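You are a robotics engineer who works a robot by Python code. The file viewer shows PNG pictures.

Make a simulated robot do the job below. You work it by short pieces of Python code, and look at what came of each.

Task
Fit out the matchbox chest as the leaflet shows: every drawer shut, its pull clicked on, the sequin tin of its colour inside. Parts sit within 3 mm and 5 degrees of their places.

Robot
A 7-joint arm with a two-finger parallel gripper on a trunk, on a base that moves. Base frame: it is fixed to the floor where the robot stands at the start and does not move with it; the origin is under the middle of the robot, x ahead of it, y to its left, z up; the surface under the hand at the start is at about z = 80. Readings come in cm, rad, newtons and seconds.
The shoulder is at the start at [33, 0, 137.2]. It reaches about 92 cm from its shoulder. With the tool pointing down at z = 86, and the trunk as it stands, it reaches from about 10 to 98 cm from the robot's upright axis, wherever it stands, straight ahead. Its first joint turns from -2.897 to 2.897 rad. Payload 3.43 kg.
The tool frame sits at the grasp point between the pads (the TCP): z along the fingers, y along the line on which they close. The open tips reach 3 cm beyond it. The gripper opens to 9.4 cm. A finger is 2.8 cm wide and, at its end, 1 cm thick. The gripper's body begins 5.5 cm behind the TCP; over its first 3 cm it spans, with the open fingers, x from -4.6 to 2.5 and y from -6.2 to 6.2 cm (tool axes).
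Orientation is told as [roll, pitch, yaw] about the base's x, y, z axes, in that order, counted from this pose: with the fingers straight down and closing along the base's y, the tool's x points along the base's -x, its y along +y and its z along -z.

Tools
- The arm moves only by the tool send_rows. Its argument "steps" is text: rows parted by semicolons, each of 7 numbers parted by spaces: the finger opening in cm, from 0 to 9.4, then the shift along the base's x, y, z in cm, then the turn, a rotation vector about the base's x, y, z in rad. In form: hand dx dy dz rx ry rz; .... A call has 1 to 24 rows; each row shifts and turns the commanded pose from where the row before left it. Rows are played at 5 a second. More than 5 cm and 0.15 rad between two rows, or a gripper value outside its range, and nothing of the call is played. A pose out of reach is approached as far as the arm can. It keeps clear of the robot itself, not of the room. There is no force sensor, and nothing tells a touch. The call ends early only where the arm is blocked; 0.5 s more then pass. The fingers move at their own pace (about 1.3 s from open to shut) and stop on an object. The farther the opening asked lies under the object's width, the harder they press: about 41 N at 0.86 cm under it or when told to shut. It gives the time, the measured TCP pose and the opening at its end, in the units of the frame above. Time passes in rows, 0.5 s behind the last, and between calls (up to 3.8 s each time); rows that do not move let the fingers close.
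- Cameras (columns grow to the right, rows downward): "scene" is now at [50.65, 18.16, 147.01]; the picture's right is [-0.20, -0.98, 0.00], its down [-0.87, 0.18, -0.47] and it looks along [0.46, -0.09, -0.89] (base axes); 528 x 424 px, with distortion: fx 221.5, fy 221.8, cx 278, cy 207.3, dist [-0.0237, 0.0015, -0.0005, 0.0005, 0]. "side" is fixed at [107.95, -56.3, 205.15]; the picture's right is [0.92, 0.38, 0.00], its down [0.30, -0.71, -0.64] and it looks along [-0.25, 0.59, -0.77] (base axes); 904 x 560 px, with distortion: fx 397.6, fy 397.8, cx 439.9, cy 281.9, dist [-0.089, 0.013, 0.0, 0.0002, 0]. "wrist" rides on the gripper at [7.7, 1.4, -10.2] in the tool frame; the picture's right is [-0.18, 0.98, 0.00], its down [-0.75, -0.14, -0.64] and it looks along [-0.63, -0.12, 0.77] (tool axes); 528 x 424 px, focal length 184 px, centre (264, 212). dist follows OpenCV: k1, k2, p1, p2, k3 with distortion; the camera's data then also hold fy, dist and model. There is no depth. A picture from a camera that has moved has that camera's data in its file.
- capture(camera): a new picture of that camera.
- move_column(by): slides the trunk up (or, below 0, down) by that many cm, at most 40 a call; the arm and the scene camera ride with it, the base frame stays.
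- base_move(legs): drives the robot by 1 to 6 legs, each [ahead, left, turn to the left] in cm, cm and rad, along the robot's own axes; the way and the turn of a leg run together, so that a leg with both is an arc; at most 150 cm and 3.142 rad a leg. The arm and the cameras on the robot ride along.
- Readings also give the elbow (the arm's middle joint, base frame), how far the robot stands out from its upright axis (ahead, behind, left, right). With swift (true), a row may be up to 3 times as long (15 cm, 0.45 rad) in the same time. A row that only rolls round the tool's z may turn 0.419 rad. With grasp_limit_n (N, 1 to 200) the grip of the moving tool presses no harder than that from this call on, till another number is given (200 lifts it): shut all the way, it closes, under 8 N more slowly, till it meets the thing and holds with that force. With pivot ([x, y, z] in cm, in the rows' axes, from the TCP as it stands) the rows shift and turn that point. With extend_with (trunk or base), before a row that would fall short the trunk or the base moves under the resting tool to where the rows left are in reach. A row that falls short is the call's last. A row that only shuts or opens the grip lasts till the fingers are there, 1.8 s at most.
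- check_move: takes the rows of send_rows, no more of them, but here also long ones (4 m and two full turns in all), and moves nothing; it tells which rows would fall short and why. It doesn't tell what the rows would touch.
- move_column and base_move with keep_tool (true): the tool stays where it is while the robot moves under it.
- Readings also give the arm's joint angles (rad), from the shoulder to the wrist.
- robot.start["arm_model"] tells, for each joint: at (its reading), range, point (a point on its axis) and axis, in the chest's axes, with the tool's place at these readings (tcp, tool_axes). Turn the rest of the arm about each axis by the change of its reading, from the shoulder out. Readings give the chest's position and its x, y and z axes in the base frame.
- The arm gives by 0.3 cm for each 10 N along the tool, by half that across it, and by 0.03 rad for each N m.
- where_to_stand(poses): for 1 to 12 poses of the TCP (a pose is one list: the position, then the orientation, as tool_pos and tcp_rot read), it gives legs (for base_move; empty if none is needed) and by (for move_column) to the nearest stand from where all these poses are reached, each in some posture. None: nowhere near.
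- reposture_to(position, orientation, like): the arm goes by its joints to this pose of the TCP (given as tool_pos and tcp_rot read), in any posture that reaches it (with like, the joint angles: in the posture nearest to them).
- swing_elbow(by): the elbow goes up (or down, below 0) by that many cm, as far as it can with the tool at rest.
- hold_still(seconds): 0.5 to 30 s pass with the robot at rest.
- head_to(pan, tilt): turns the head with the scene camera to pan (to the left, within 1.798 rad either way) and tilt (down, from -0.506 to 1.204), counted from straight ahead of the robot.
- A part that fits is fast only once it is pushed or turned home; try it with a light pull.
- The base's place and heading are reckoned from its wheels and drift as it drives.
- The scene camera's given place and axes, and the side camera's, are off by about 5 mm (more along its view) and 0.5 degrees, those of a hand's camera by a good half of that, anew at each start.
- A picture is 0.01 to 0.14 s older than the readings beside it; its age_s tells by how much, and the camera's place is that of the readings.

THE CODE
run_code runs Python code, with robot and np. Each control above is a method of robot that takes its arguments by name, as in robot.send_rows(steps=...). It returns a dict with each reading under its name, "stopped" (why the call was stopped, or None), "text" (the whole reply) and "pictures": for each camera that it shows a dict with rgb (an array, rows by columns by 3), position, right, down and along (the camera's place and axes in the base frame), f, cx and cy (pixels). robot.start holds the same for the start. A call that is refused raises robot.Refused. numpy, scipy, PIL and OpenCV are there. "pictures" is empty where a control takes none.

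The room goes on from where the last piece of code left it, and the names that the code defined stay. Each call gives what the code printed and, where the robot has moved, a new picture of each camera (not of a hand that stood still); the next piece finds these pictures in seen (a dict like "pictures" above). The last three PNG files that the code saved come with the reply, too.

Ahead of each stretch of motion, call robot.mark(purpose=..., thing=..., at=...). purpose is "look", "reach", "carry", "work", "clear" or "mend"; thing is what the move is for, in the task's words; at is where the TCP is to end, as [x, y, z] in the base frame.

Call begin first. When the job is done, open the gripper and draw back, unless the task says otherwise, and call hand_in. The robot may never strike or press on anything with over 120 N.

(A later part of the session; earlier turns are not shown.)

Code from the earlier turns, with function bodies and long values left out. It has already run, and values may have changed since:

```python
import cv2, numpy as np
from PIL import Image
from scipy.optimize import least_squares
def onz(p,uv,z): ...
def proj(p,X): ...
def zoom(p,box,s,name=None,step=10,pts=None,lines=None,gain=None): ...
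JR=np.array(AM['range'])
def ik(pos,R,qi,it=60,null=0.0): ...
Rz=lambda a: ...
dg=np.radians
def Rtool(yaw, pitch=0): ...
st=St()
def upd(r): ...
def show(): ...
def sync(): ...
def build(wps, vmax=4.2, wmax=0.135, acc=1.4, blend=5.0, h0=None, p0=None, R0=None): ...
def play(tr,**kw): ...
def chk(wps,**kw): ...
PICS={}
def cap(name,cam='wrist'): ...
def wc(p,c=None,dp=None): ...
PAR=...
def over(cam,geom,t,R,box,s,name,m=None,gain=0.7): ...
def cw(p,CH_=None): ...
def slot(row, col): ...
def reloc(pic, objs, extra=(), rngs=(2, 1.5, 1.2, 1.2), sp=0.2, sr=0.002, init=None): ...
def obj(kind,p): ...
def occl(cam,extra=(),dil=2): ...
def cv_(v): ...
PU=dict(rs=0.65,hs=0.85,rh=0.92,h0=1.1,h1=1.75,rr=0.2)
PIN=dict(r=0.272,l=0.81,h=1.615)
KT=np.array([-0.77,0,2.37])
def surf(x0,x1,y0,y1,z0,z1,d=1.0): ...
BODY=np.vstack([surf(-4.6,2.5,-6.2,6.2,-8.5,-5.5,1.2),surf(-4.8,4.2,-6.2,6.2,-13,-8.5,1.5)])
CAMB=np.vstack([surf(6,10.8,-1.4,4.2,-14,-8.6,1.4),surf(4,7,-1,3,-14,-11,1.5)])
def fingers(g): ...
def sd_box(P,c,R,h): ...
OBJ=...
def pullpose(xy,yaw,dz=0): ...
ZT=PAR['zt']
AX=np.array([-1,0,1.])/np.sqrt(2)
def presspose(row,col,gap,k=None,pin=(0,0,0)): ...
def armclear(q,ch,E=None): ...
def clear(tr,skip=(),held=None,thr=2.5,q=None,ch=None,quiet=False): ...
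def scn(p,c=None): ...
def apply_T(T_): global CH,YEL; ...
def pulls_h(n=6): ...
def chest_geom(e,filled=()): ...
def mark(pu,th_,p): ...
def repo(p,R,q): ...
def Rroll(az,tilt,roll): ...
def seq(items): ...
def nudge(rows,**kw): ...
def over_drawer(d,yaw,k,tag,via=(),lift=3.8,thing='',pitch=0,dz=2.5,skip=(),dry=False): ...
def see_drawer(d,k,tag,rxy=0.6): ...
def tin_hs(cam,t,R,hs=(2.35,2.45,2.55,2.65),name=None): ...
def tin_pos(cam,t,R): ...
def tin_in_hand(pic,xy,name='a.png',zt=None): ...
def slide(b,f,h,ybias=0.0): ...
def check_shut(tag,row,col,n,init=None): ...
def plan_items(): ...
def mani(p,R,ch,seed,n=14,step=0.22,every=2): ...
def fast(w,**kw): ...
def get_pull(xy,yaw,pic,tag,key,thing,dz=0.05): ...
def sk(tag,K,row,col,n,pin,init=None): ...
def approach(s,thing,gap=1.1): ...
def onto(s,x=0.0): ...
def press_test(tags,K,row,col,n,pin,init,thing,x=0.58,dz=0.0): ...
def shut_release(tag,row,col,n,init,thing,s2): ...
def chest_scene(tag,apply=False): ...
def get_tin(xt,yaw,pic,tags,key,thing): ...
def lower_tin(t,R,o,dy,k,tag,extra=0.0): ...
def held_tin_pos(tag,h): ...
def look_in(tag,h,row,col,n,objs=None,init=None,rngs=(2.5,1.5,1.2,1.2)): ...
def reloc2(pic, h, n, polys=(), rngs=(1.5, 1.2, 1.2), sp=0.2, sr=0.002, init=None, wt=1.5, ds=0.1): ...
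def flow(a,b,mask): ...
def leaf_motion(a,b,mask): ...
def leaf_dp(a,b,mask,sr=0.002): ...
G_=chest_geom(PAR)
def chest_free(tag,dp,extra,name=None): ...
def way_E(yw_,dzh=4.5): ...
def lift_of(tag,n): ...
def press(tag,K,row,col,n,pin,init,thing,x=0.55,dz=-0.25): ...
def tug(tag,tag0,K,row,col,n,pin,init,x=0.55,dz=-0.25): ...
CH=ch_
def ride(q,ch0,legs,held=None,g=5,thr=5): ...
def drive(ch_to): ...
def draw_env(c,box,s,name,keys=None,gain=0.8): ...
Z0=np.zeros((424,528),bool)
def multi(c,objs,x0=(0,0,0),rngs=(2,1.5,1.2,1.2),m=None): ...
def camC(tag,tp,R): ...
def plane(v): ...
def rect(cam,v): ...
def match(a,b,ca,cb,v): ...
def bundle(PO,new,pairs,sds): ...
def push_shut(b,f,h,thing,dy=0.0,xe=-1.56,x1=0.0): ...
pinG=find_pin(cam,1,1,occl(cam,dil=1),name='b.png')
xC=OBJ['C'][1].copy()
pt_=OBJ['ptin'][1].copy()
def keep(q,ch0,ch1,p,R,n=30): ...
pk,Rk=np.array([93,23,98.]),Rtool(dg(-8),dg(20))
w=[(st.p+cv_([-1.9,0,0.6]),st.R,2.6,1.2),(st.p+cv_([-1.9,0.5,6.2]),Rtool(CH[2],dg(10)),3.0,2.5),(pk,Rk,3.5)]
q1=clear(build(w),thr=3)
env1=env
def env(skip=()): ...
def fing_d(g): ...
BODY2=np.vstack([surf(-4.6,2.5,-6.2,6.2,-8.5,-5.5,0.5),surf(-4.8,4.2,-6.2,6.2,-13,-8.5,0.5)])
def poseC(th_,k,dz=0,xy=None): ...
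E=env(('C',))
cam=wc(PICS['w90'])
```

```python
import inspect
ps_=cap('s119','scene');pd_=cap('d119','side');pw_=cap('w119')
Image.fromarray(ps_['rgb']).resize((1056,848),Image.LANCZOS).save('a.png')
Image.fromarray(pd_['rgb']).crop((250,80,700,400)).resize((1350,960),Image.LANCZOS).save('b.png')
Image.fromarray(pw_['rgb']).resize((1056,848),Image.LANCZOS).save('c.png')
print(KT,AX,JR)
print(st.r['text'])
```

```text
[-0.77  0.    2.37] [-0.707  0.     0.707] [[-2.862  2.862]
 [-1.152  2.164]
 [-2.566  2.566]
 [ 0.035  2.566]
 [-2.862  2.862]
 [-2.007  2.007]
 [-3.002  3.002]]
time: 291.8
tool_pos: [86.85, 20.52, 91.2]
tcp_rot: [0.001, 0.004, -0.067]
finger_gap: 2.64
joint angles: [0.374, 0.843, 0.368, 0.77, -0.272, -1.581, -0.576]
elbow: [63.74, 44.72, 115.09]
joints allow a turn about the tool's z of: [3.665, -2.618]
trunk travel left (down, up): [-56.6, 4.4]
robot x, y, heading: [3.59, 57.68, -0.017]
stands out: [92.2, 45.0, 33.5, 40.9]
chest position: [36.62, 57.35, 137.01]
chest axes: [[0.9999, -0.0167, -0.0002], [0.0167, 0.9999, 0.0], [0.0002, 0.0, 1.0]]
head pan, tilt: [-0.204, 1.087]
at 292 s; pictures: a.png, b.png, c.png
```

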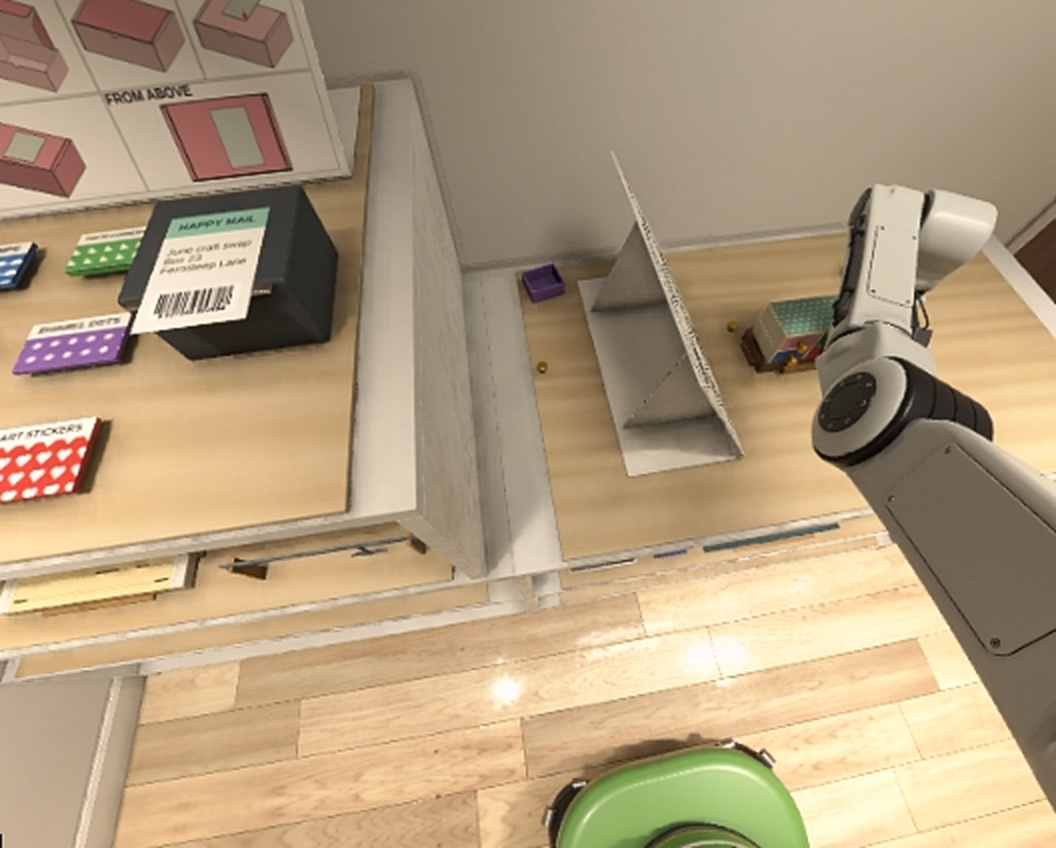

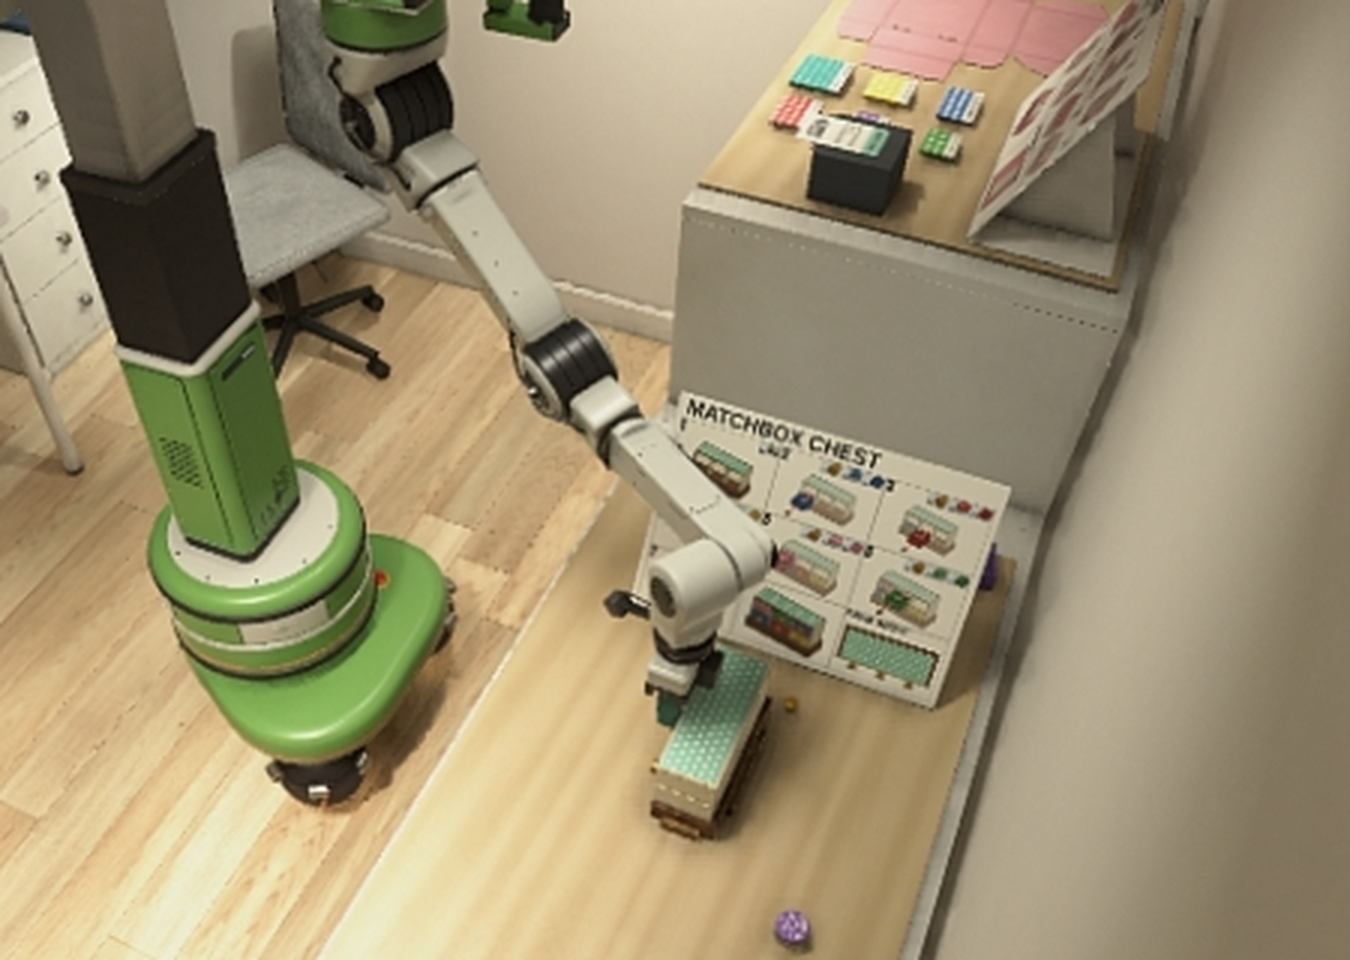

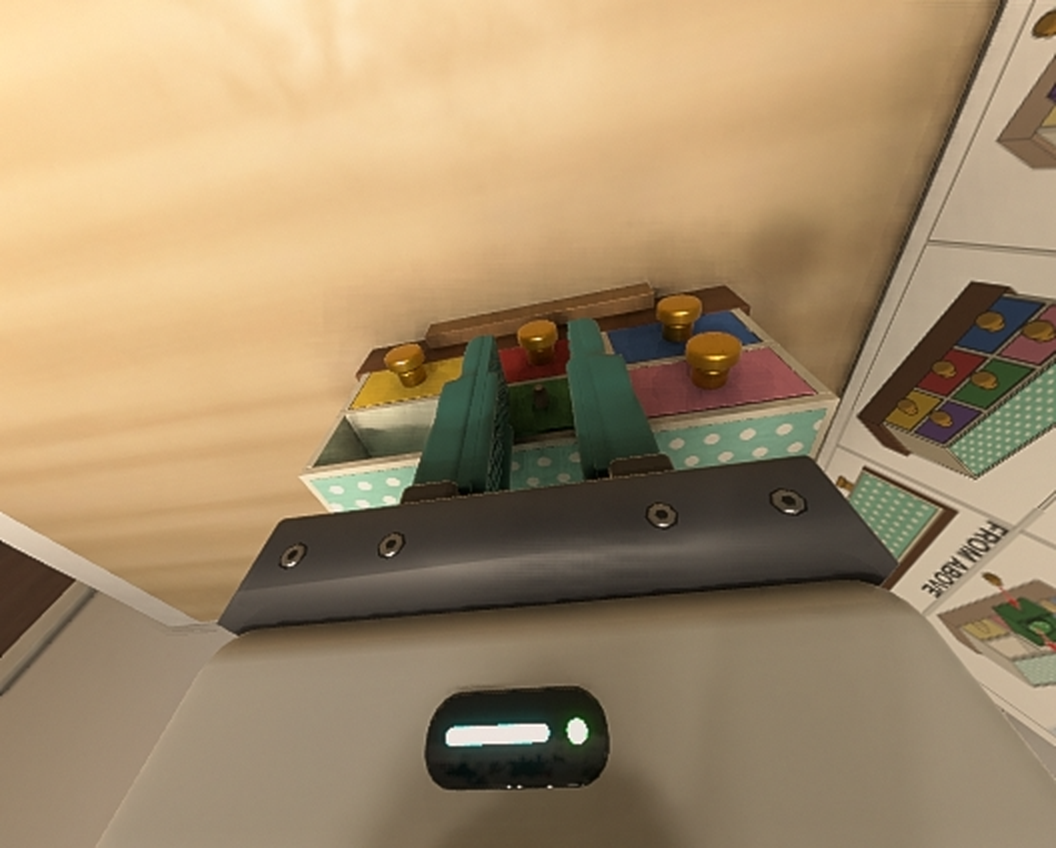

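```python
print(BODY.min(0),BODY.max(0),CAMB.min(0),CAMB.max(0)); print(PAR,PU,PIN)
R0_=st.R.copy();pP=np.array([92.,22,98.]);RP=Rtool(dg(-3.6),dg(20))
w=[(st.p+cv_([-1.9,0,0.3]),st.R,2.6,1.0),(st.p+cv_([-2.0,0,5.0]),Rtool(dg(-3.6),dg(5)),2.6,3),(pP,RP,2.6)]
tr=fast(w);qP=clear(tr,thr=3);chk(w)
for ch1 in([58.5,3,137.],[57,2,137.]):
    q1=keep(qP,st.ch,np.array(ch1),pP,RP)
```

```text
[ -4.8  -6.2 -13. ] [ 4.2  6.2 -5.5] [  4.   -1.4 -14. ] [10.8  4.2 -8.6]
{'zt': np.float64(80.63962766355502), 'z0': np.float64(2.8834782547529025), 'hs': np.float64(3.3612092824184883), 't': np.float64(0.37614010880066717), 'ws': np.float64(5.91940510163967), 'D': np.float64(7.1614273394469885), 'pm': np.float64(0.5704251992060505), 'Dp': np.float64(7.935423870062818), 'cl': np.float64(6.117610699013997), 'cg': np.float64(0.14630467893836552), 'cw': np.float64(0.7669180501421042), 'chh': np.float64(1.5484111024682505), 'csl': np.float64(2.4), 'L': np.float64(6.772998061635567), 'W': np.float64(5.7691617969482785), 'H': np.float64(2.968950345675474), 'F': np.float64(0.18388897261266754), 'T': np.float64(0.29842500129996186), 'cy': np.float64(0.005833252441773089), 'ca': np.float64(0.043416843597618125)} {'rs': np.float64(0.6171905177771796), 'hs': 0.95, 'rh': np.float64(0.8695508798072246), 'h0': np.float64(0.9274324508937543), 'h1': np.float64(1.5613153229477699), 'rr': np.float64(0.13068786693918544)} {'r': 0.272, 'l': 0.81, 'h': 1.615}
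  rows 7 ik err 0.0 margin 0.29 q [ 0.28  0.78  0.47  1.14 -0.13 -1.57 -0.63] elbow [ 64.  48. 113.] | near: fing-chest 0.5@0, fing-pull1 2.3@0, fing-pull3 2.9@0
7 rows; every row is in reach
  my ik [ 0.28  0.78  0.47  1.14 -0.13 -1.57 -0.63] 0.0 elbow [ 64.  48. 113.] lowest 113
  keep [-1.    0.01  0.18  2.17 -0.29 -1.94  0.75] err 0.0 margin 0.07 (np.float64(7.1), 'leaflet', np.float64(0.07)) elbow [ 61.   6. 100.]
  keep [-1.01  0.06  0.21  2.11 -0.3  -1.93  0.73] err 0.0 margin 0.08 (np.float64(7.2), 'leaflet', np.float64(0.07)) elbow [ 61.   7. 100.]
at 292 s; pictures: scene, wrist, side
```

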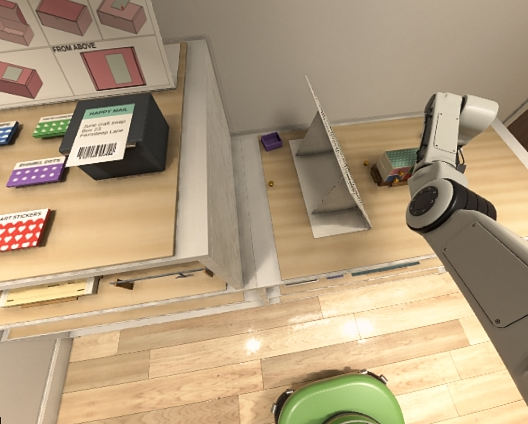

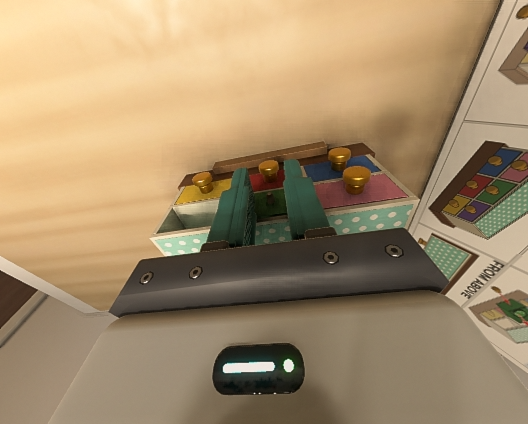

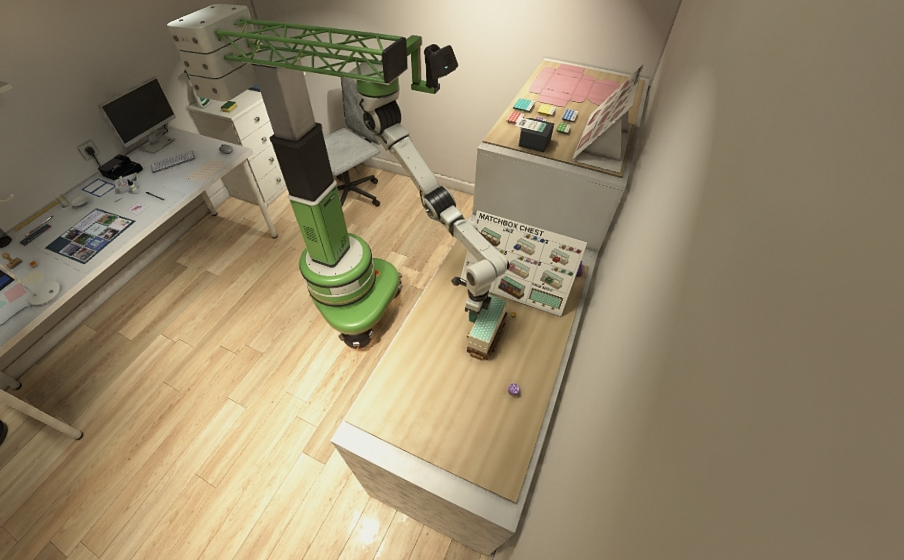

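```python
kC=np.array([-0.62,-0.1,2.52])
def chain2(ch,q,wps,p0,R0,h0,held=None,skip=(),thr=3):
    tr=build(wps,p0=np.array(p0,float),R0=R0,h0=h0);return clear(tr,q=q.copy(),ch=np.array(ch,float),held=held,skip=skip,thr=thr)
pP=np.array([95.,22,98.]);RP=Rtool(dg(-3.6),dg(33))
w=[(st.p+cv_([-1.9,0,0.3]),st.R,2.6,1.0),(st.p+cv_([-2.0,0,5.0]),Rtool(dg(-3.6),dg(6)),2.6,3),(pP,RP,2.6)]
tr=fast(w);qP=clear(tr,thr=3)
for ch1 in([58.5,3,137.],[57,0,137.],[58,8,137.],[57,3,133.]):
    ch1=np.array(ch1);print(ch1)
    q1=keep(qP,st.ch,ch1,pP,RP)
    pg,Rg=poseC(-50,kC);ph,_=poseC(-50,kC,4.5)
    w1=[(np.array([99,24,97.]),Rroll(55,45,-80),2.6,8),(np.array([103,27.5,92.]),Rroll(115,45,-160),2.6,5),(ph,Rg,2.6)]
    q2=chain2(ch1,q1,w1,pP,RP,2.6)
    q3=chain2(ch1,q2,[(pg,Rg,2.3)],ph,Rg,2.6,skip=('C',))
    pp,Rp=presspose(1,1,2.3,kC,pinG)
    w2=[(ph,Rg,1.2,2),(np.array([102,27.5,93.]),Rroll(115,45,-160),1.2,5),(np.array([93,23,98.]),Rroll(50,45,-75),1.2,8),(pp+[-2,0,4],Rp,1.2,4),(pp,Rp,1.2)]
    q4=chain2(ch1,q3,w2,pg,Rg,1.2,skip=('C',))
print(pg,ph,pp)
```

```text
rows 8 ik err 0.0 margin 0.3 q [ 0.25  0.74  0.51  1.19  0.01 -1.39 -0.66] elbow [ 63.  49. 112.] | near: fing-chest 0.7@0, fing-pull1 2.3@0, fing-pull3 2.9@0
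[ 58.5   3.  137. ]
  keep [-0.88 -0.03  0.04  2.12 -0.45 -1.69  0.76] err 0.0 margin 0.31 (np.float64(7.4), 'leaflet', np.float64(0.03)) elbow [ 60.   5. 100.]
  rows 18 ik err 0.0 margin 0.06 q [-0.48  0.46  0.13  1.3   0.74 -1.94  1.45] elbow [ 76.  12. 105.] | near: fing-chest 1.1@17, fing-plinth 2.1@17, body-chest 2.6@17
  rows 4 ik err 0.0 margin 0.08 q [-0.55  0.5   0.26  1.11  0.63 -1.85  1.31] elbow [ 77.  13. 106.] | near: fing-table 0.3@3, fing-plinth 0.4@1, body-chest 1.0@2, fing-chest 1.1@0, fing-cleat1 1.3@3, fing-cleatB 2.1@3, arm-chest 6.8@3
  rows 21 ik err 0.0 margin 0.05 q [-1.12 -0.42 -0.13  2.06 -0.81 -1.43  1.32] elbow [ 53.  -7. 102.] | near: fing-plinth 0.7@0, body-chest 1.0@0, fing-chest 1.2@6, fing-table 1.3@0, fing-cleat1 2.0@0, fing-cleatB 2.8@0, fing-pull1 3.0@20
[ 57.   0. 137.]
  keep [-0.92  0.05  0.06  2.03 -0.46 -1.69  0.78] err 0.0 margin 0.32 (np.float64(7.5), 'leaflet', np.float64(0.03)) elbow [ 60.   4. 100.]
  rows 18 ik err 0.0 margin 0.11 q [-0.55  0.55  0.2   1.15  0.68 -1.89  1.42] elbow [ 77.  11. 107.] | near: fing-chest 1.1@17, fing-plinth 2.1@17, body-chest 2.6@17
  rows 4 ik err 0.0 margin 0.13 q [-0.57  0.6   0.28  0.94  0.59 -1.78  1.28] elbow [ 78.  12. 108.] | near: fing-table 0.3@3, fing-plinth 0.4@1, body-chest 1.0@2, fing-chest 1.1@0, fing-cleat1 1.3@3, fing-cleatB 2.1@3, arm-chest 6.9@3
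  rows 21 ik err 0.0 margin 0.1 q [-1.24 -0.33 -0.04  2.   -0.77 -1.48  1.33] elbow [ 54.  -8. 101.] | near: fing-plinth 0.7@0, body-chest 1.0@0, fing-chest 1.2@6, fing-table 1.3@0, fing-cleat1 2.0@0, fing-cleatB 2.8@0, fing-pull1 3.0@20
[ 58.   8. 137.]
  keep [-0.81 -0.1   0.08  2.2  -0.39 -1.66  0.67] err 0.0 margin 0.35 (np.float64(7.4), 'leaflet', np.float64(0.03)) elbow [ 58.   8. 100.]
  rows 18 ik err 0.0 margin 0.0 q [-0.35  0.43  0.08  1.34  0.76 -2.01  1.41] elbow [ 76.  14. 105.] | near: fing-chest 1.1@17, fing-plinth 2.1@17, body-chest 2.6@17
  rows 4 ik err 0.0 margin 0.01 q [-0.46  0.46  0.25  1.15  0.63 -1.92  1.25] elbow [ 76.  16. 105.] | near: fing-table 0.3@3, fing-plinth 0.4@1, body-chest 1.0@2, fing-chest 1.1@0, fing-cleat1 1.3@3, fing-cleatB 2.1@3, arm-chest 6.4@3
  rows 21 ik err 0.0 margin 0.0 q [-0.85 -0.54 -0.19  2.13 -0.81 -1.25  1.19] elbow [ 47.  -4. 103.] | near: fing-plinth 0.7@0, body-chest 1.0@0, fing-chest 1.2@6, fing-table 1.3@0, fing-cleat1 2.0@0, fing-cleatB 2.8@0, fing-pull1 3.0@20, arm-chest 6.6@0
[ 57.   3. 133.]
  keep [-0.91  0.06  0.1   2.16 -0.45 -1.79  0.67] err 0.0 margin 0.21 (np.float64(7.4), 'leaflet', np.float64(0.03)) elbow [61.  7. 96.]
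  rows 18 ik err 0.0 margin 0.0 q [-0.42  0.5   0.06  1.36  0.8  -2.01  1.54] elbow [ 76.  11. 102.] | near: fing-chest 1.1@17, fing-plinth 2.1@17, body-chest 2.6@17, arm-chest 5.7@17
  rows 4 ik err 0.0 margin 0.01 q [-0.53  0.52  0.24  1.19  0.66 -1.94  1.38] elbow [ 76.  13. 103.] | near: fing-table 0.3@3, fing-plinth 0.4@1, body-chest 1.0@2, fing-chest 1.1@0, fing-cleat1 1.3@3, fing-cleatB 2.1@3, arm-chest 4.6@3
  rows 21 ik err 0.0 margin 0.0 q [-1.15 -0.38 -0.07  2.16 -0.77 -1.52  1.21] elbow [53. -6. 97.] | near: fing-plinth 0.7@0, body-chest 1.0@0, fing-chest 1.2@6, fing-table 1.3@0, fing-cleat1 2.0@0, fing-cleatB 2.8@0, fing-pull1 3.0@20, arm-chest 4.8@0
[100.187  30.344  84.105] [100.187  30.344  88.605] [82.582 21.065 90.221]
at 292 s; pictures: none, as the robot has not moved
```

```python
c=scn(PICS['s119'])
for u in[(280,283),(440,255)]: print(u,onz(c,u,80))
for u in[(330,371),(370,372),(385,382)]: print(u,onz(c,u,30),onz(c,u,15))
print({k:(np.round(v[0],1),np.round(v[2],1)) for k,v in env().items()})
zoom(PICS['s119'],(220,220,528,424),4,'a.png',step=0)
zoom(PICS['d119'],(280,180,600,560),3,'b.png',step=0)
print(robot.base_move.__doc__)
```

```text
(280, 283) [64.53  72.175 80.   ]
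(440, 255) [61.664 22.016 80.   ]
(330, 371) [31.2   57.008 30.   ] [28.177 54.694 15.   ]
(370, 372) [26.951 40.173 30.   ] [23.383 35.699 15.   ]
(385, 382) [22.155 35.283 30.   ] [17.972 30.182 15.   ]
{'table': (array([91.4, 21.9, 40.6]), array([30., 57., 40.])), 'chest': (array([91.9, 20.4, 85.8]), array([3.6, 9.6, 5.2])), 'plinth': (array([92.3, 20.4, 82.1]), array([ 4. , 10.2,  1.4])), 'wall': (array([172.7,  15.3,  80.6]), array([ 50., 300., 300.])), 'cabinet': (array([ 97.5, 118.5,  58.6]), array([31.5, 40. , 60. ])), 'leaflet': (array([95.4, 46.4, 94.2]), array([21.2,  0.4, 15.8])), 'leafbase': (array([95.8, 48.1, 80.7]), array([21. ,  9.7,  0.2])), 'prop0': (array([108.7,  49.8,  89.6]), array([ 0.3,  3. , 10.7])), 'prop1': (array([83.6, 51.4, 89.6]), array([ 0.3,  3. , 10.7])), 'ptin': (array([107.1,   2.1,  81.8]), array([1.9, 1.9, 1.1])), 'C': (array([99.2, 31.3, 81.4]), array([0.9, 0.9, 0.8])), 'F': (array([98.6, 67.9, 81.4]), array([0.9, 0.9, 0.8])), 'purple': (array([117.5,  63.8,  82.2]), array([3.8, 2.9, 1.6])), 'pull0': (array([87.9, 26.9, 85.1]), array([0.8, 0.9, 0.9])), 'pull1': (array([87.6, 20.7, 85.1]), array([0.8, 0.9, 0.9])), 'pull2': (array([87.2, 14.4, 85.1]), array([0.8, 0.9, 0.9])), 'pull3': (array([87.9, 26.9, 88.9]), array([0.8, 0.9, 0.9])), 'cleatB': (array([96.8, 20.1, 81.4]), array([0.4, 6.2, 0.8])), 'cleatF': (array([87.8, 20.6, 81.4]), array([0.4, 6.2, 0.8])), 'cleat-1': (array([91.6,  9.7, 81.4]), array([2.5, 0.4, 0.8])), 'cleat1': (array([93. , 31.1, 81.4]), array([2.5, 0.4, 0.8]))}
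None
at 292 s; pictures: a.png, b.png
```

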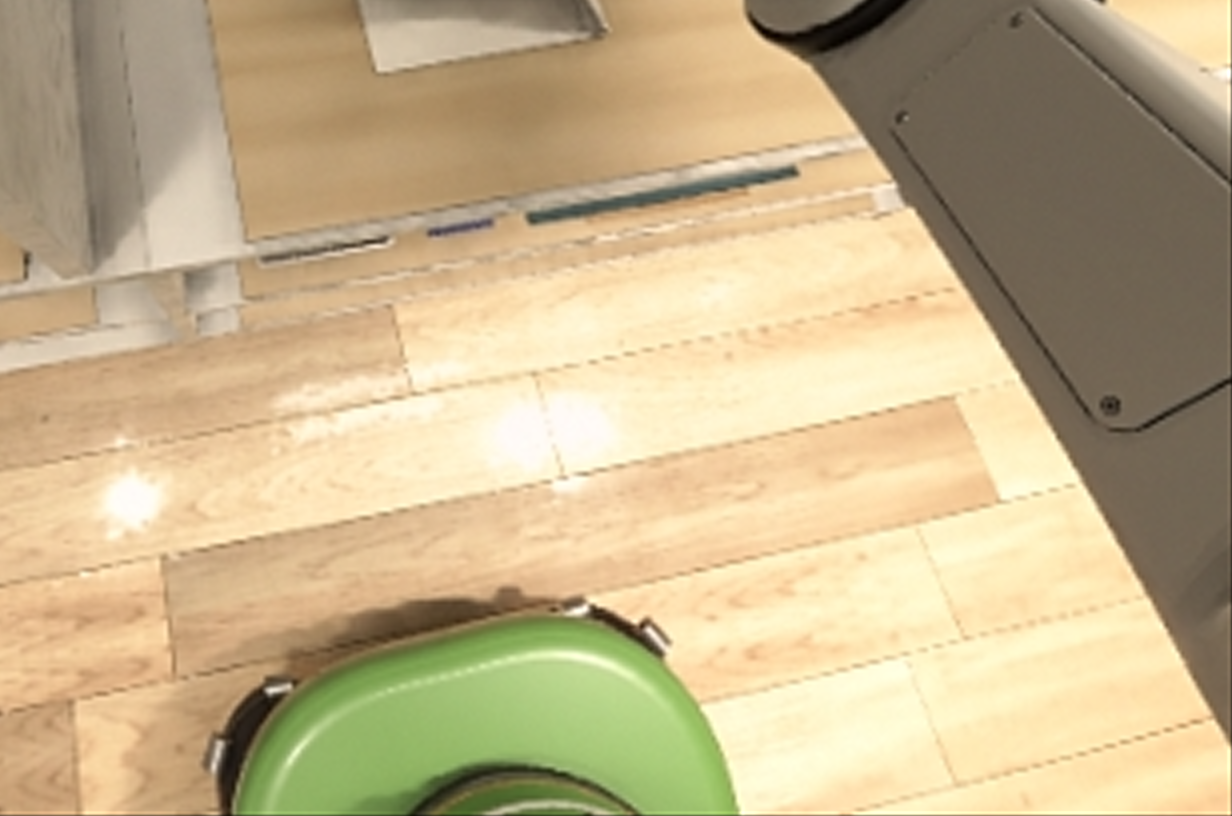

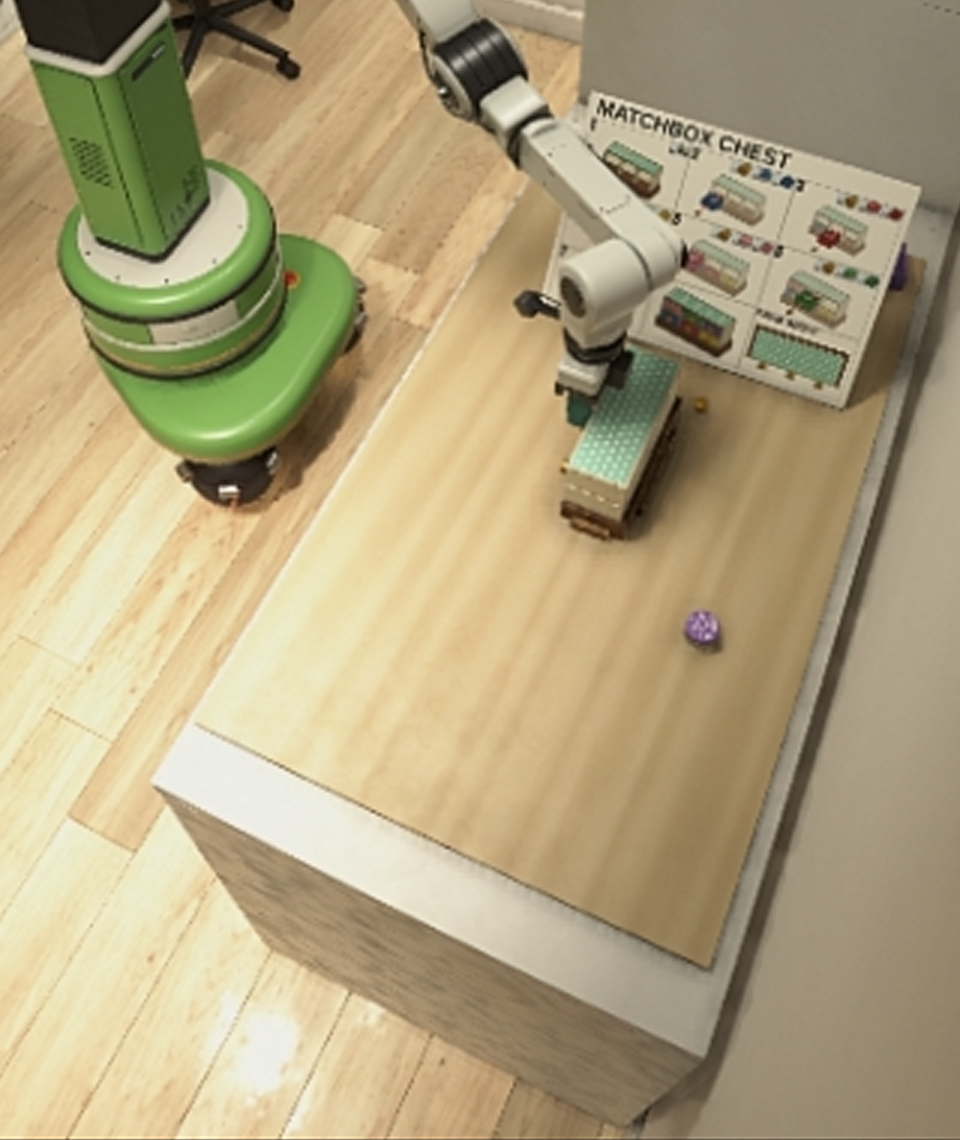

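```python
pP=np.array([95.,22,98.]);RP=Rtool(dg(-3.6),dg(33))
w=[(st.p+cv_([-1.9,0,0.3]),st.R,2.6,1.0),(st.p+cv_([-2.0,0,5.5]),Rtool(dg(-3.6),dg(6)),2.6,3),(pP,RP,2.6)]
tr=build(w,vmax=3.6,acc=1.2)
for i in range(len(tr)): clear(tr[i:i+1],thr=3)
```

```text
rows 1 ik err 0.0 margin 0.4 q [ 0.38  0.82  0.39  0.82 -0.28 -1.6  -0.59] elbow [ 63.  45. 114.] | near: fing-chest 0.4@0, fing-pull1 2.2@0, fing-pull3 2.9@0
  rows 1 ik err 0.0 margin 0.34 q [ 0.35  0.78  0.42  0.95 -0.28 -1.66 -0.63] elbow [ 63.  46. 113.] | near: fing-chest 1.7@0
  rows 1 ik err 0.0 margin 0.29 q [ 0.32  0.76  0.46  1.09 -0.27 -1.72 -0.66] elbow [ 63.  47. 112.] | near: fing-chest 1.9@0
  rows 1 ik err 0.0 margin 0.31 q [ 0.29  0.75  0.49  1.17 -0.22 -1.69 -0.67] elbow [ 63.  48. 112.] | near: fing-chest 3.0@0
  rows 1 ik err 0.0 margin 0.4 q [ 0.28  0.75  0.5   1.19 -0.15 -1.61 -0.66] elbow [ 63.  48. 112.] | near: fing-chest 2.9@0
  rows 1 ik err 0.0 margin 0.48 q [ 0.26  0.74  0.51  1.2  -0.08 -1.52 -0.66] elbow [ 63.  48. 112.] | near: 
  rows 1 ik err 0.0 margin 0.55 q [ 0.25  0.74  0.51  1.2  -0.04 -1.45 -0.66] elbow [ 63.  49. 112.] | near: 
  rows 1 ik err 0.0 margin 0.6 q [ 0.25  0.74  0.52  1.19 -0.01 -1.41 -0.67] elbow [ 63.  49. 112.] | near: 
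  rows 1 ik err 0.0 margin 0.62 q [ 0.25  0.74  0.52  1.19  0.   -1.39 -0.67] elbow [ 63.  49. 112.] | near:
at 292 s; pictures: none, as the robot has not moved
```

```python
mark('clear','green drawer',pP);play(tr)
pw_=cap('w120')
q1=keep(st.q,st.ch,np.array([57.5,1,st.ch[2]]),st.p,st.R)
print(st.ch,st.q)
```

```text
t 293.9 stop None tcp [94.8  21.77 98.1 ] rpy [-0.003, -0.57, -0.061] gap 2.64 err [-0.2  -0.23  0.1 ] [-0.002  0.006  0.   ] 
  q [ 0.222  0.75   0.55   1.185 -0.016 -1.393 -0.686] elbow [63.02, 48.92, 112.43] chest [ 36.62  57.35 137.06] base [3.59, 57.68, -0.017]
  keep [-0.98  0.02  0.12  2.06 -0.45 -1.69  0.78] err 0.0 margin 0.32 (np.float64(7.1), 'leaflet', np.float64(0.03)) elbow [ 60.   4. 100.]
[ 36.62  57.35 137.06] [ 0.222  0.75   0.55   1.185 -0.016 -1.393 -0.686]
at 294 s; pictures: scene, wrist, side
```

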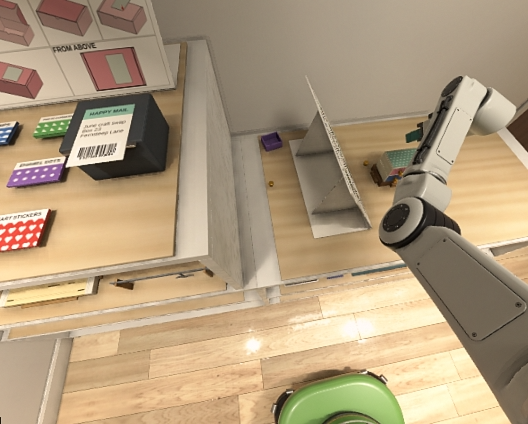

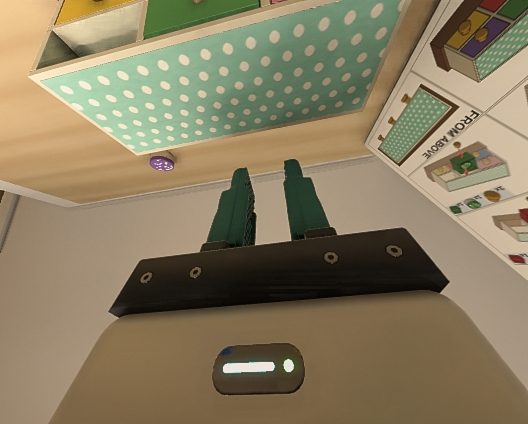

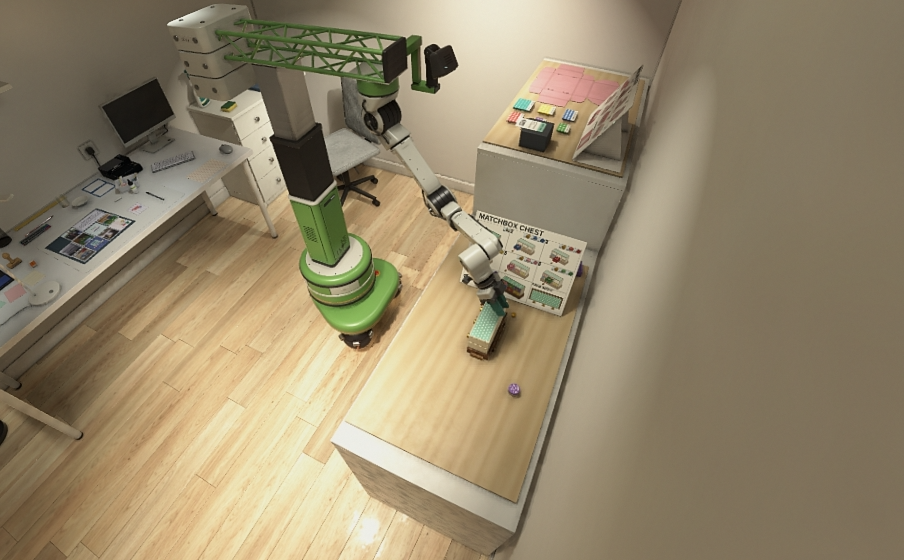

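```python
def drive(ch_to,**kw):
    a=st.r['robot x, y, heading'][2]
    legs=[];c=st.ch[:2].copy()
    for t in ch_to: d=Rz(-a)[:2,:2]@(np.array(t[:2],float)-c);legs.append([round(float(d[0]),2),round(float(d[1]),2),0]);c=np.array(t[:2],float)
    print('  legs',legs);r=robot.base_move(legs=legs,**kw);upd(r);sync();show();print(r['stopped']);return r
mark('reach','pull for the green drawer',st.p)
r=drive([[57.5,1.0]],keep_tool=True);print(r['text'])
cap('s121','scene');cap('w121')
```

```text
legs [[21.83, -55.99, 0]]
t 306.1 stop None tcp [94.31 23.24 98.01] rpy [-0.001, -0.572, -0.064] gap 2.64 err [0. 0. 0.] [0. 0. 0.] 
  q [-0.916  0.016  0.042  2.066 -0.449 -1.698  0.773] elbow [59.87, 5.81, 99.98] chest [ 57.07   2.55 136.96] base [23.92, 3.32, -0.018]
None
time: 306.1
tool_pos: [94.31, 23.24, 98.01]
tcp_rot: [-0.001, -0.572, -0.064]
finger_gap: 2.64
joint angles: [-0.916, 0.016, 0.042, 2.066, -0.449, -1.698, 0.773]
elbow: [59.87, 5.81, 99.98]
trunk travel left (down, up): [-56.6, 4.4]
robot x, y, heading: [23.92, 3.32, -0.018]
stands out: [72.9, 45.0, 31.6, 31.9]
chest position: [57.07, 2.55, 136.96]
chest axes: [[0.9998, -0.0198, -0.0001], [0.0198, 0.9998, -0.0001], [0.0001, 0.0001, 1.0]]
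head pan, tilt: [-0.204, 1.087]
at 306 s; pictures: scene, wrist, side
```

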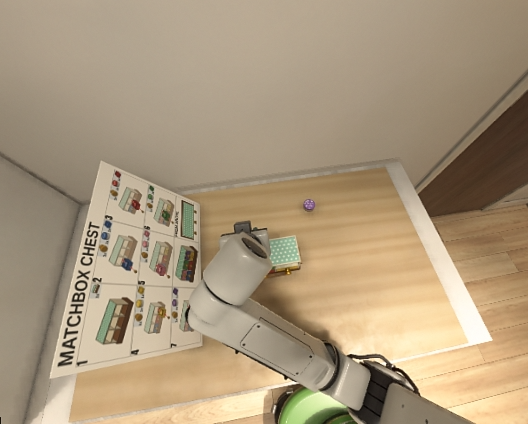

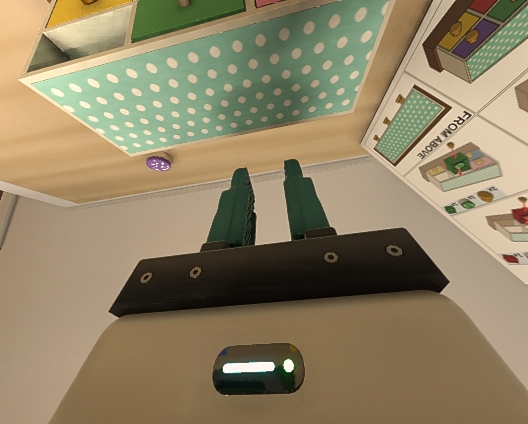

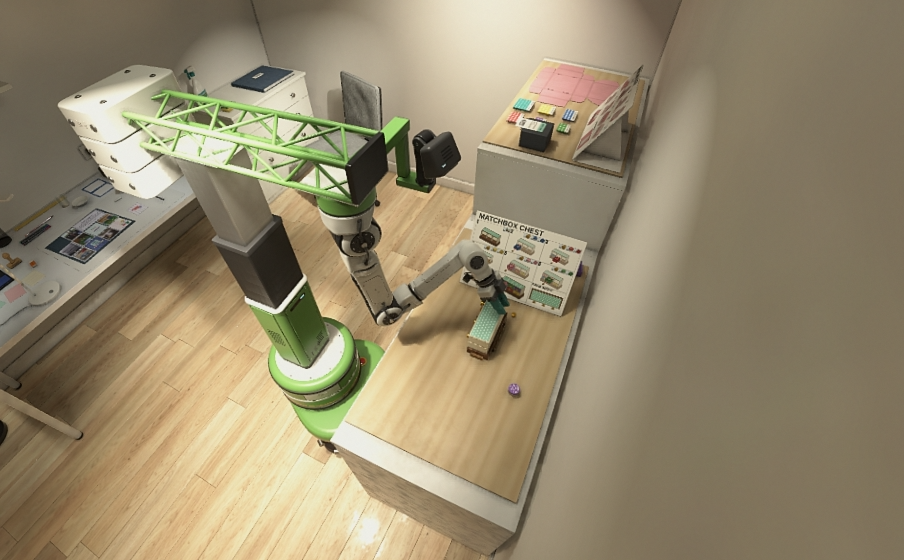

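```python
ex=lambda c:pulls_h(4)
tp0,Rr0=reloc(PICS['w120'],[obj('c',CH)],ex,sp=0.4,sr=0.003,rngs=(6,4,2,1.5,1.2,1.2))
cam=wc(PICS['w120']);over(cam,chest_geom(PAR),np.r_[CH[:2],ZT],Rz(CH[2]),(0,0,440,220),2.5,'a.png',occl(cam))
tp1,Rr1=reloc(PICS['w121'],[obj('c',CH)],ex,sp=1.5,sr=0.006,rngs=(14,10,6,4,2,1.5,1.2,1.2),init=[0.2,-1.6,0,0,0,0])
cam=wc(PICS['w121']);over(cam,chest_geom(PAR),np.r_[CH[:2],ZT],Rz(CH[2]),(0,0,440,220),2.5,'b.png',occl(cam))
```

```text
reloc [-0.141  0.339 -0.253] [-0.752 -0.232  0.534] sd [0.012 0.017 0.01 ] [(261, 0.39)]
  tcp in chest [ 6.218  1.948 17.066] rpy [ -0.943 -32.963   1.179]
  reloc [ 0.497 -0.652 -0.197] [ 0.097  1.67  -0.09 ] sd [0.008 0.018 0.011] [(398, 0.33)]
  tcp in chest [ 6.337  2.438 17.139] rpy [ -0.207 -30.936  -0.073]
at 306 s; pictures: a.png, b.png
```

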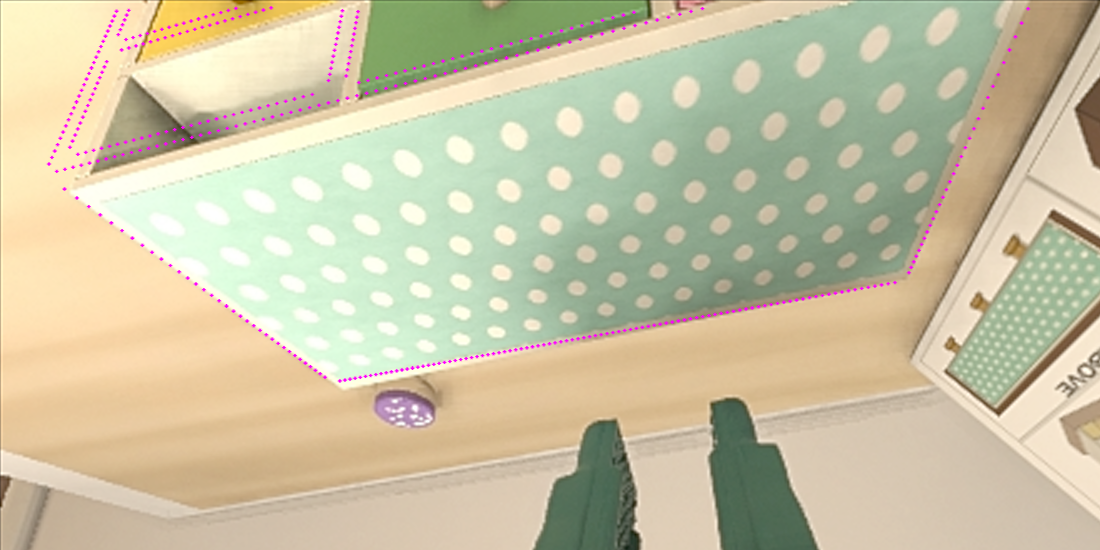

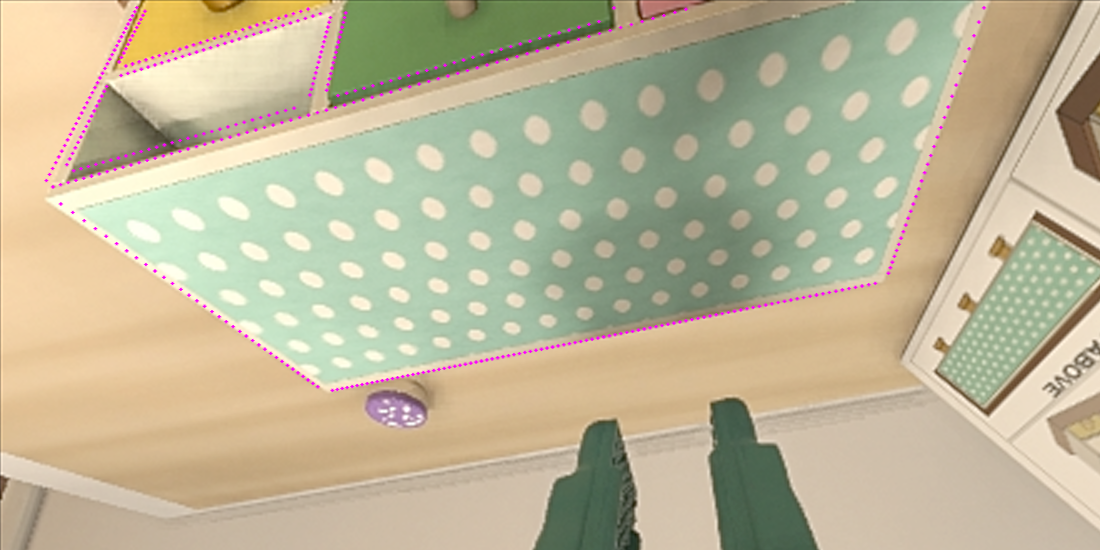

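```python
Wd=(3*PAR['ws']+4*PAR['t'])/2;Ht=PAR['z0']+2*PAR['hs']+2*PAR['t'];print(Wd,Ht,slot(1,2),slot(0,2))
y2,z1=slot(1,2);hw=PAR['ws']/2
X=[cw([0,-Wd,Ht]),cw([PAR['D'],-Wd,Ht]),cw([PAR['D'],Wd,Ht]),cw([0,y2-hw,z1+PAR['hs']]),cw([0,y2-hw,z1]),cw([0,y2+hw,z1+PAR['hs']])]
U={'w120':np.array([(70,192),(342,388),(912,278),(89,176),(132,73),(341,103)])/2.5-0.3,'w121':np.array([(46,200),(326,391),(888,280),(67,181),(107,82),(310,112)])/2.5-0.3}
for n in U:
    s=least_squares(lambda v:np.r_[(proj(wc(PICS[n],dp=v),X)-U[n]).ravel(),v/([2]*3+[0.005]*3)],np.zeros(6));print(n,s.x,np.round(s.fun[:12],1))
    tp1,Rr1=reloc(PICS[n],[obj('c',CH)],ex,sp=1.5,sr=0.004,rngs=(1.5,1.2,1.2),init=s.x)
    cam=wc(PICS[n]);over(cam,chest_geom(PAR),np.r_[CH[:2],ZT],Rz(CH[2]),(0,0,440,220),2.5,'a.png' if n=='w120' else 'b.png',occl(cam))
```

```text
9.631387870060841 10.358177037191215 (np.float64(-6.295545210440338), np.float64(6.620827645972058)) (np.float64(-6.295545210440338), np.float64(2.8834782547529025))
w120 [-0.293  0.054 -0.245 -0.     0.001 -0.004] [-0.2 -0.2  0.9  0.6 -0.5  0.   0.2 -0.5 -0.6 -0.1  0.4  0.5]
  reloc [-0.292  0.153 -0.196] [-0.087  0.194 -0.234] sd [0.007 0.016 0.008] [(434, 0.23)]
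  tcp in chest [ 6.079  1.752 17.122] rpy [ -0.18  -32.505  -0.003]
w121 [ 0.234 -0.714 -0.188  0.001 -0.    -0.003] [-0.2 -0.5  0.8  0.3 -0.6  0.2 -0.7  0.4  0.4 -0.5  0.3  0.1]
  reloc [ 0.192 -0.613 -0.146] [-0.059 -0.092 -0.097] sd [0.007 0.015 0.009] [(454, 0.21)]
  tcp in chest [ 6.031  2.458 17.19 ] rpy [ -0.259 -32.705  -0.052]
at 306 s; pictures: a.png, b.png
```

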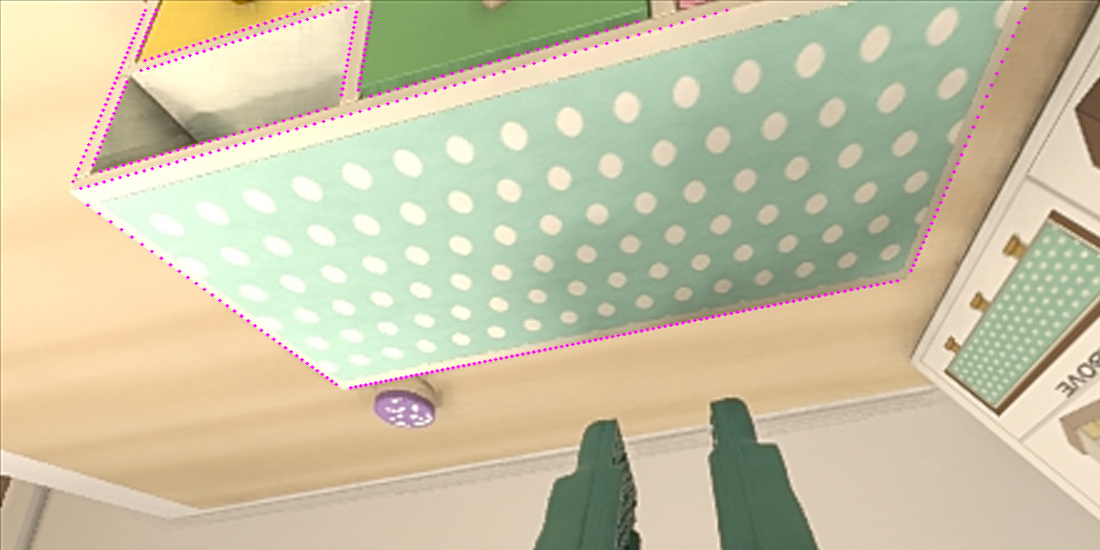

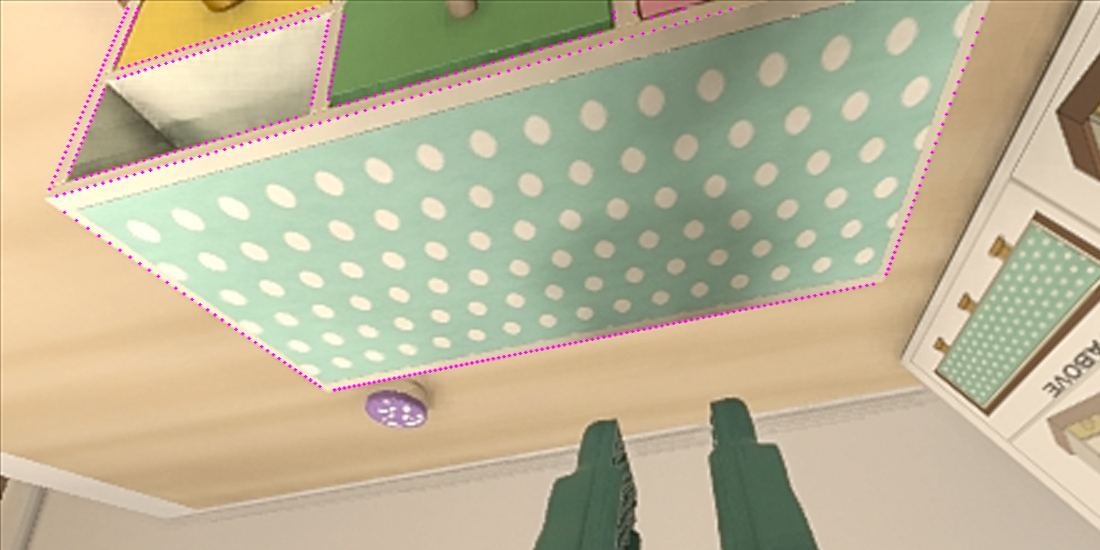

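```python
dpv=PICS['w121']['dp'];apply_T([-0.2,0.63,dg(0.1)]);xC=OBJ['C'][1].copy();print(CH,xC)
pg,Rg=poseC(-50,kC);ph=pg+np.array([1.0,0,4.3])
w1=[(np.array([99,25.5,97.]),Rroll(55,43,-80),2.6,8),(np.array([103,28.5,92.5]),Rroll(115,45,-160),2.6,5),(ph,Rg,2.6)]
tr=fast(w1);clear(tr,thr=4);chk(w1)
for i in range(8,len(tr),2): clear(tr[:i],thr=5)
```

```text
[88.138 21.234 -0.061] [99.035 31.955]
  rows 18 ik err 0.0 margin 0.09 q [-0.51  0.55  0.19  1.14  0.68 -1.91  1.39] elbow [ 77.  13. 107.] | near: fing-chest 1.9@17, fing-plinth 2.5@17, fing-C 3.1@17, body-chest 3.4@17, arm-wall 7.5@17
18 rows; every row is in reach
  my ik [-0.51  0.55  0.19  1.14  0.68 -1.91  1.39] 0.0 elbow [ 77.  13. 107.] lowest 100
  rows 8 ik err 0.0 margin 0.31 q [-0.72  0.07  0.24  2.06  0.33 -1.53  1.02] elbow [ 62.   6. 100.] | near: fing-chest 2.7@4
  rows 10 ik err 0.0 margin 0.31 q [-0.67  0.19  0.28  1.91  0.47 -1.69  1.1 ] elbow [ 66.   8. 101.] | near: fing-chest 2.7@4
  rows 12 ik err 0.0 margin 0.18 q [-0.6   0.32  0.28  1.72  0.58 -1.82  1.19] elbow [ 70.  10. 103.] | near: fing-chest 2.7@4
  rows 14 ik err 0.0 margin 0.11 q [-0.51  0.44  0.24  1.47  0.69 -1.9   1.29] elbow [ 74.  11. 105.] | near: fing-chest 2.7@4
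  rows 16 ik err 0.0 margin 0.09 q [-0.5   0.52  0.2   1.24  0.69 -1.91  1.37] elbow [ 76.  12. 107.] | near: fing-chest 2.1@15, fing-plinth 3.9@15, body-chest 4.2@15, fing-C 4.3@15, arm-wall 7.7@15
at 306 s; pictures: scene, wrist, side
```

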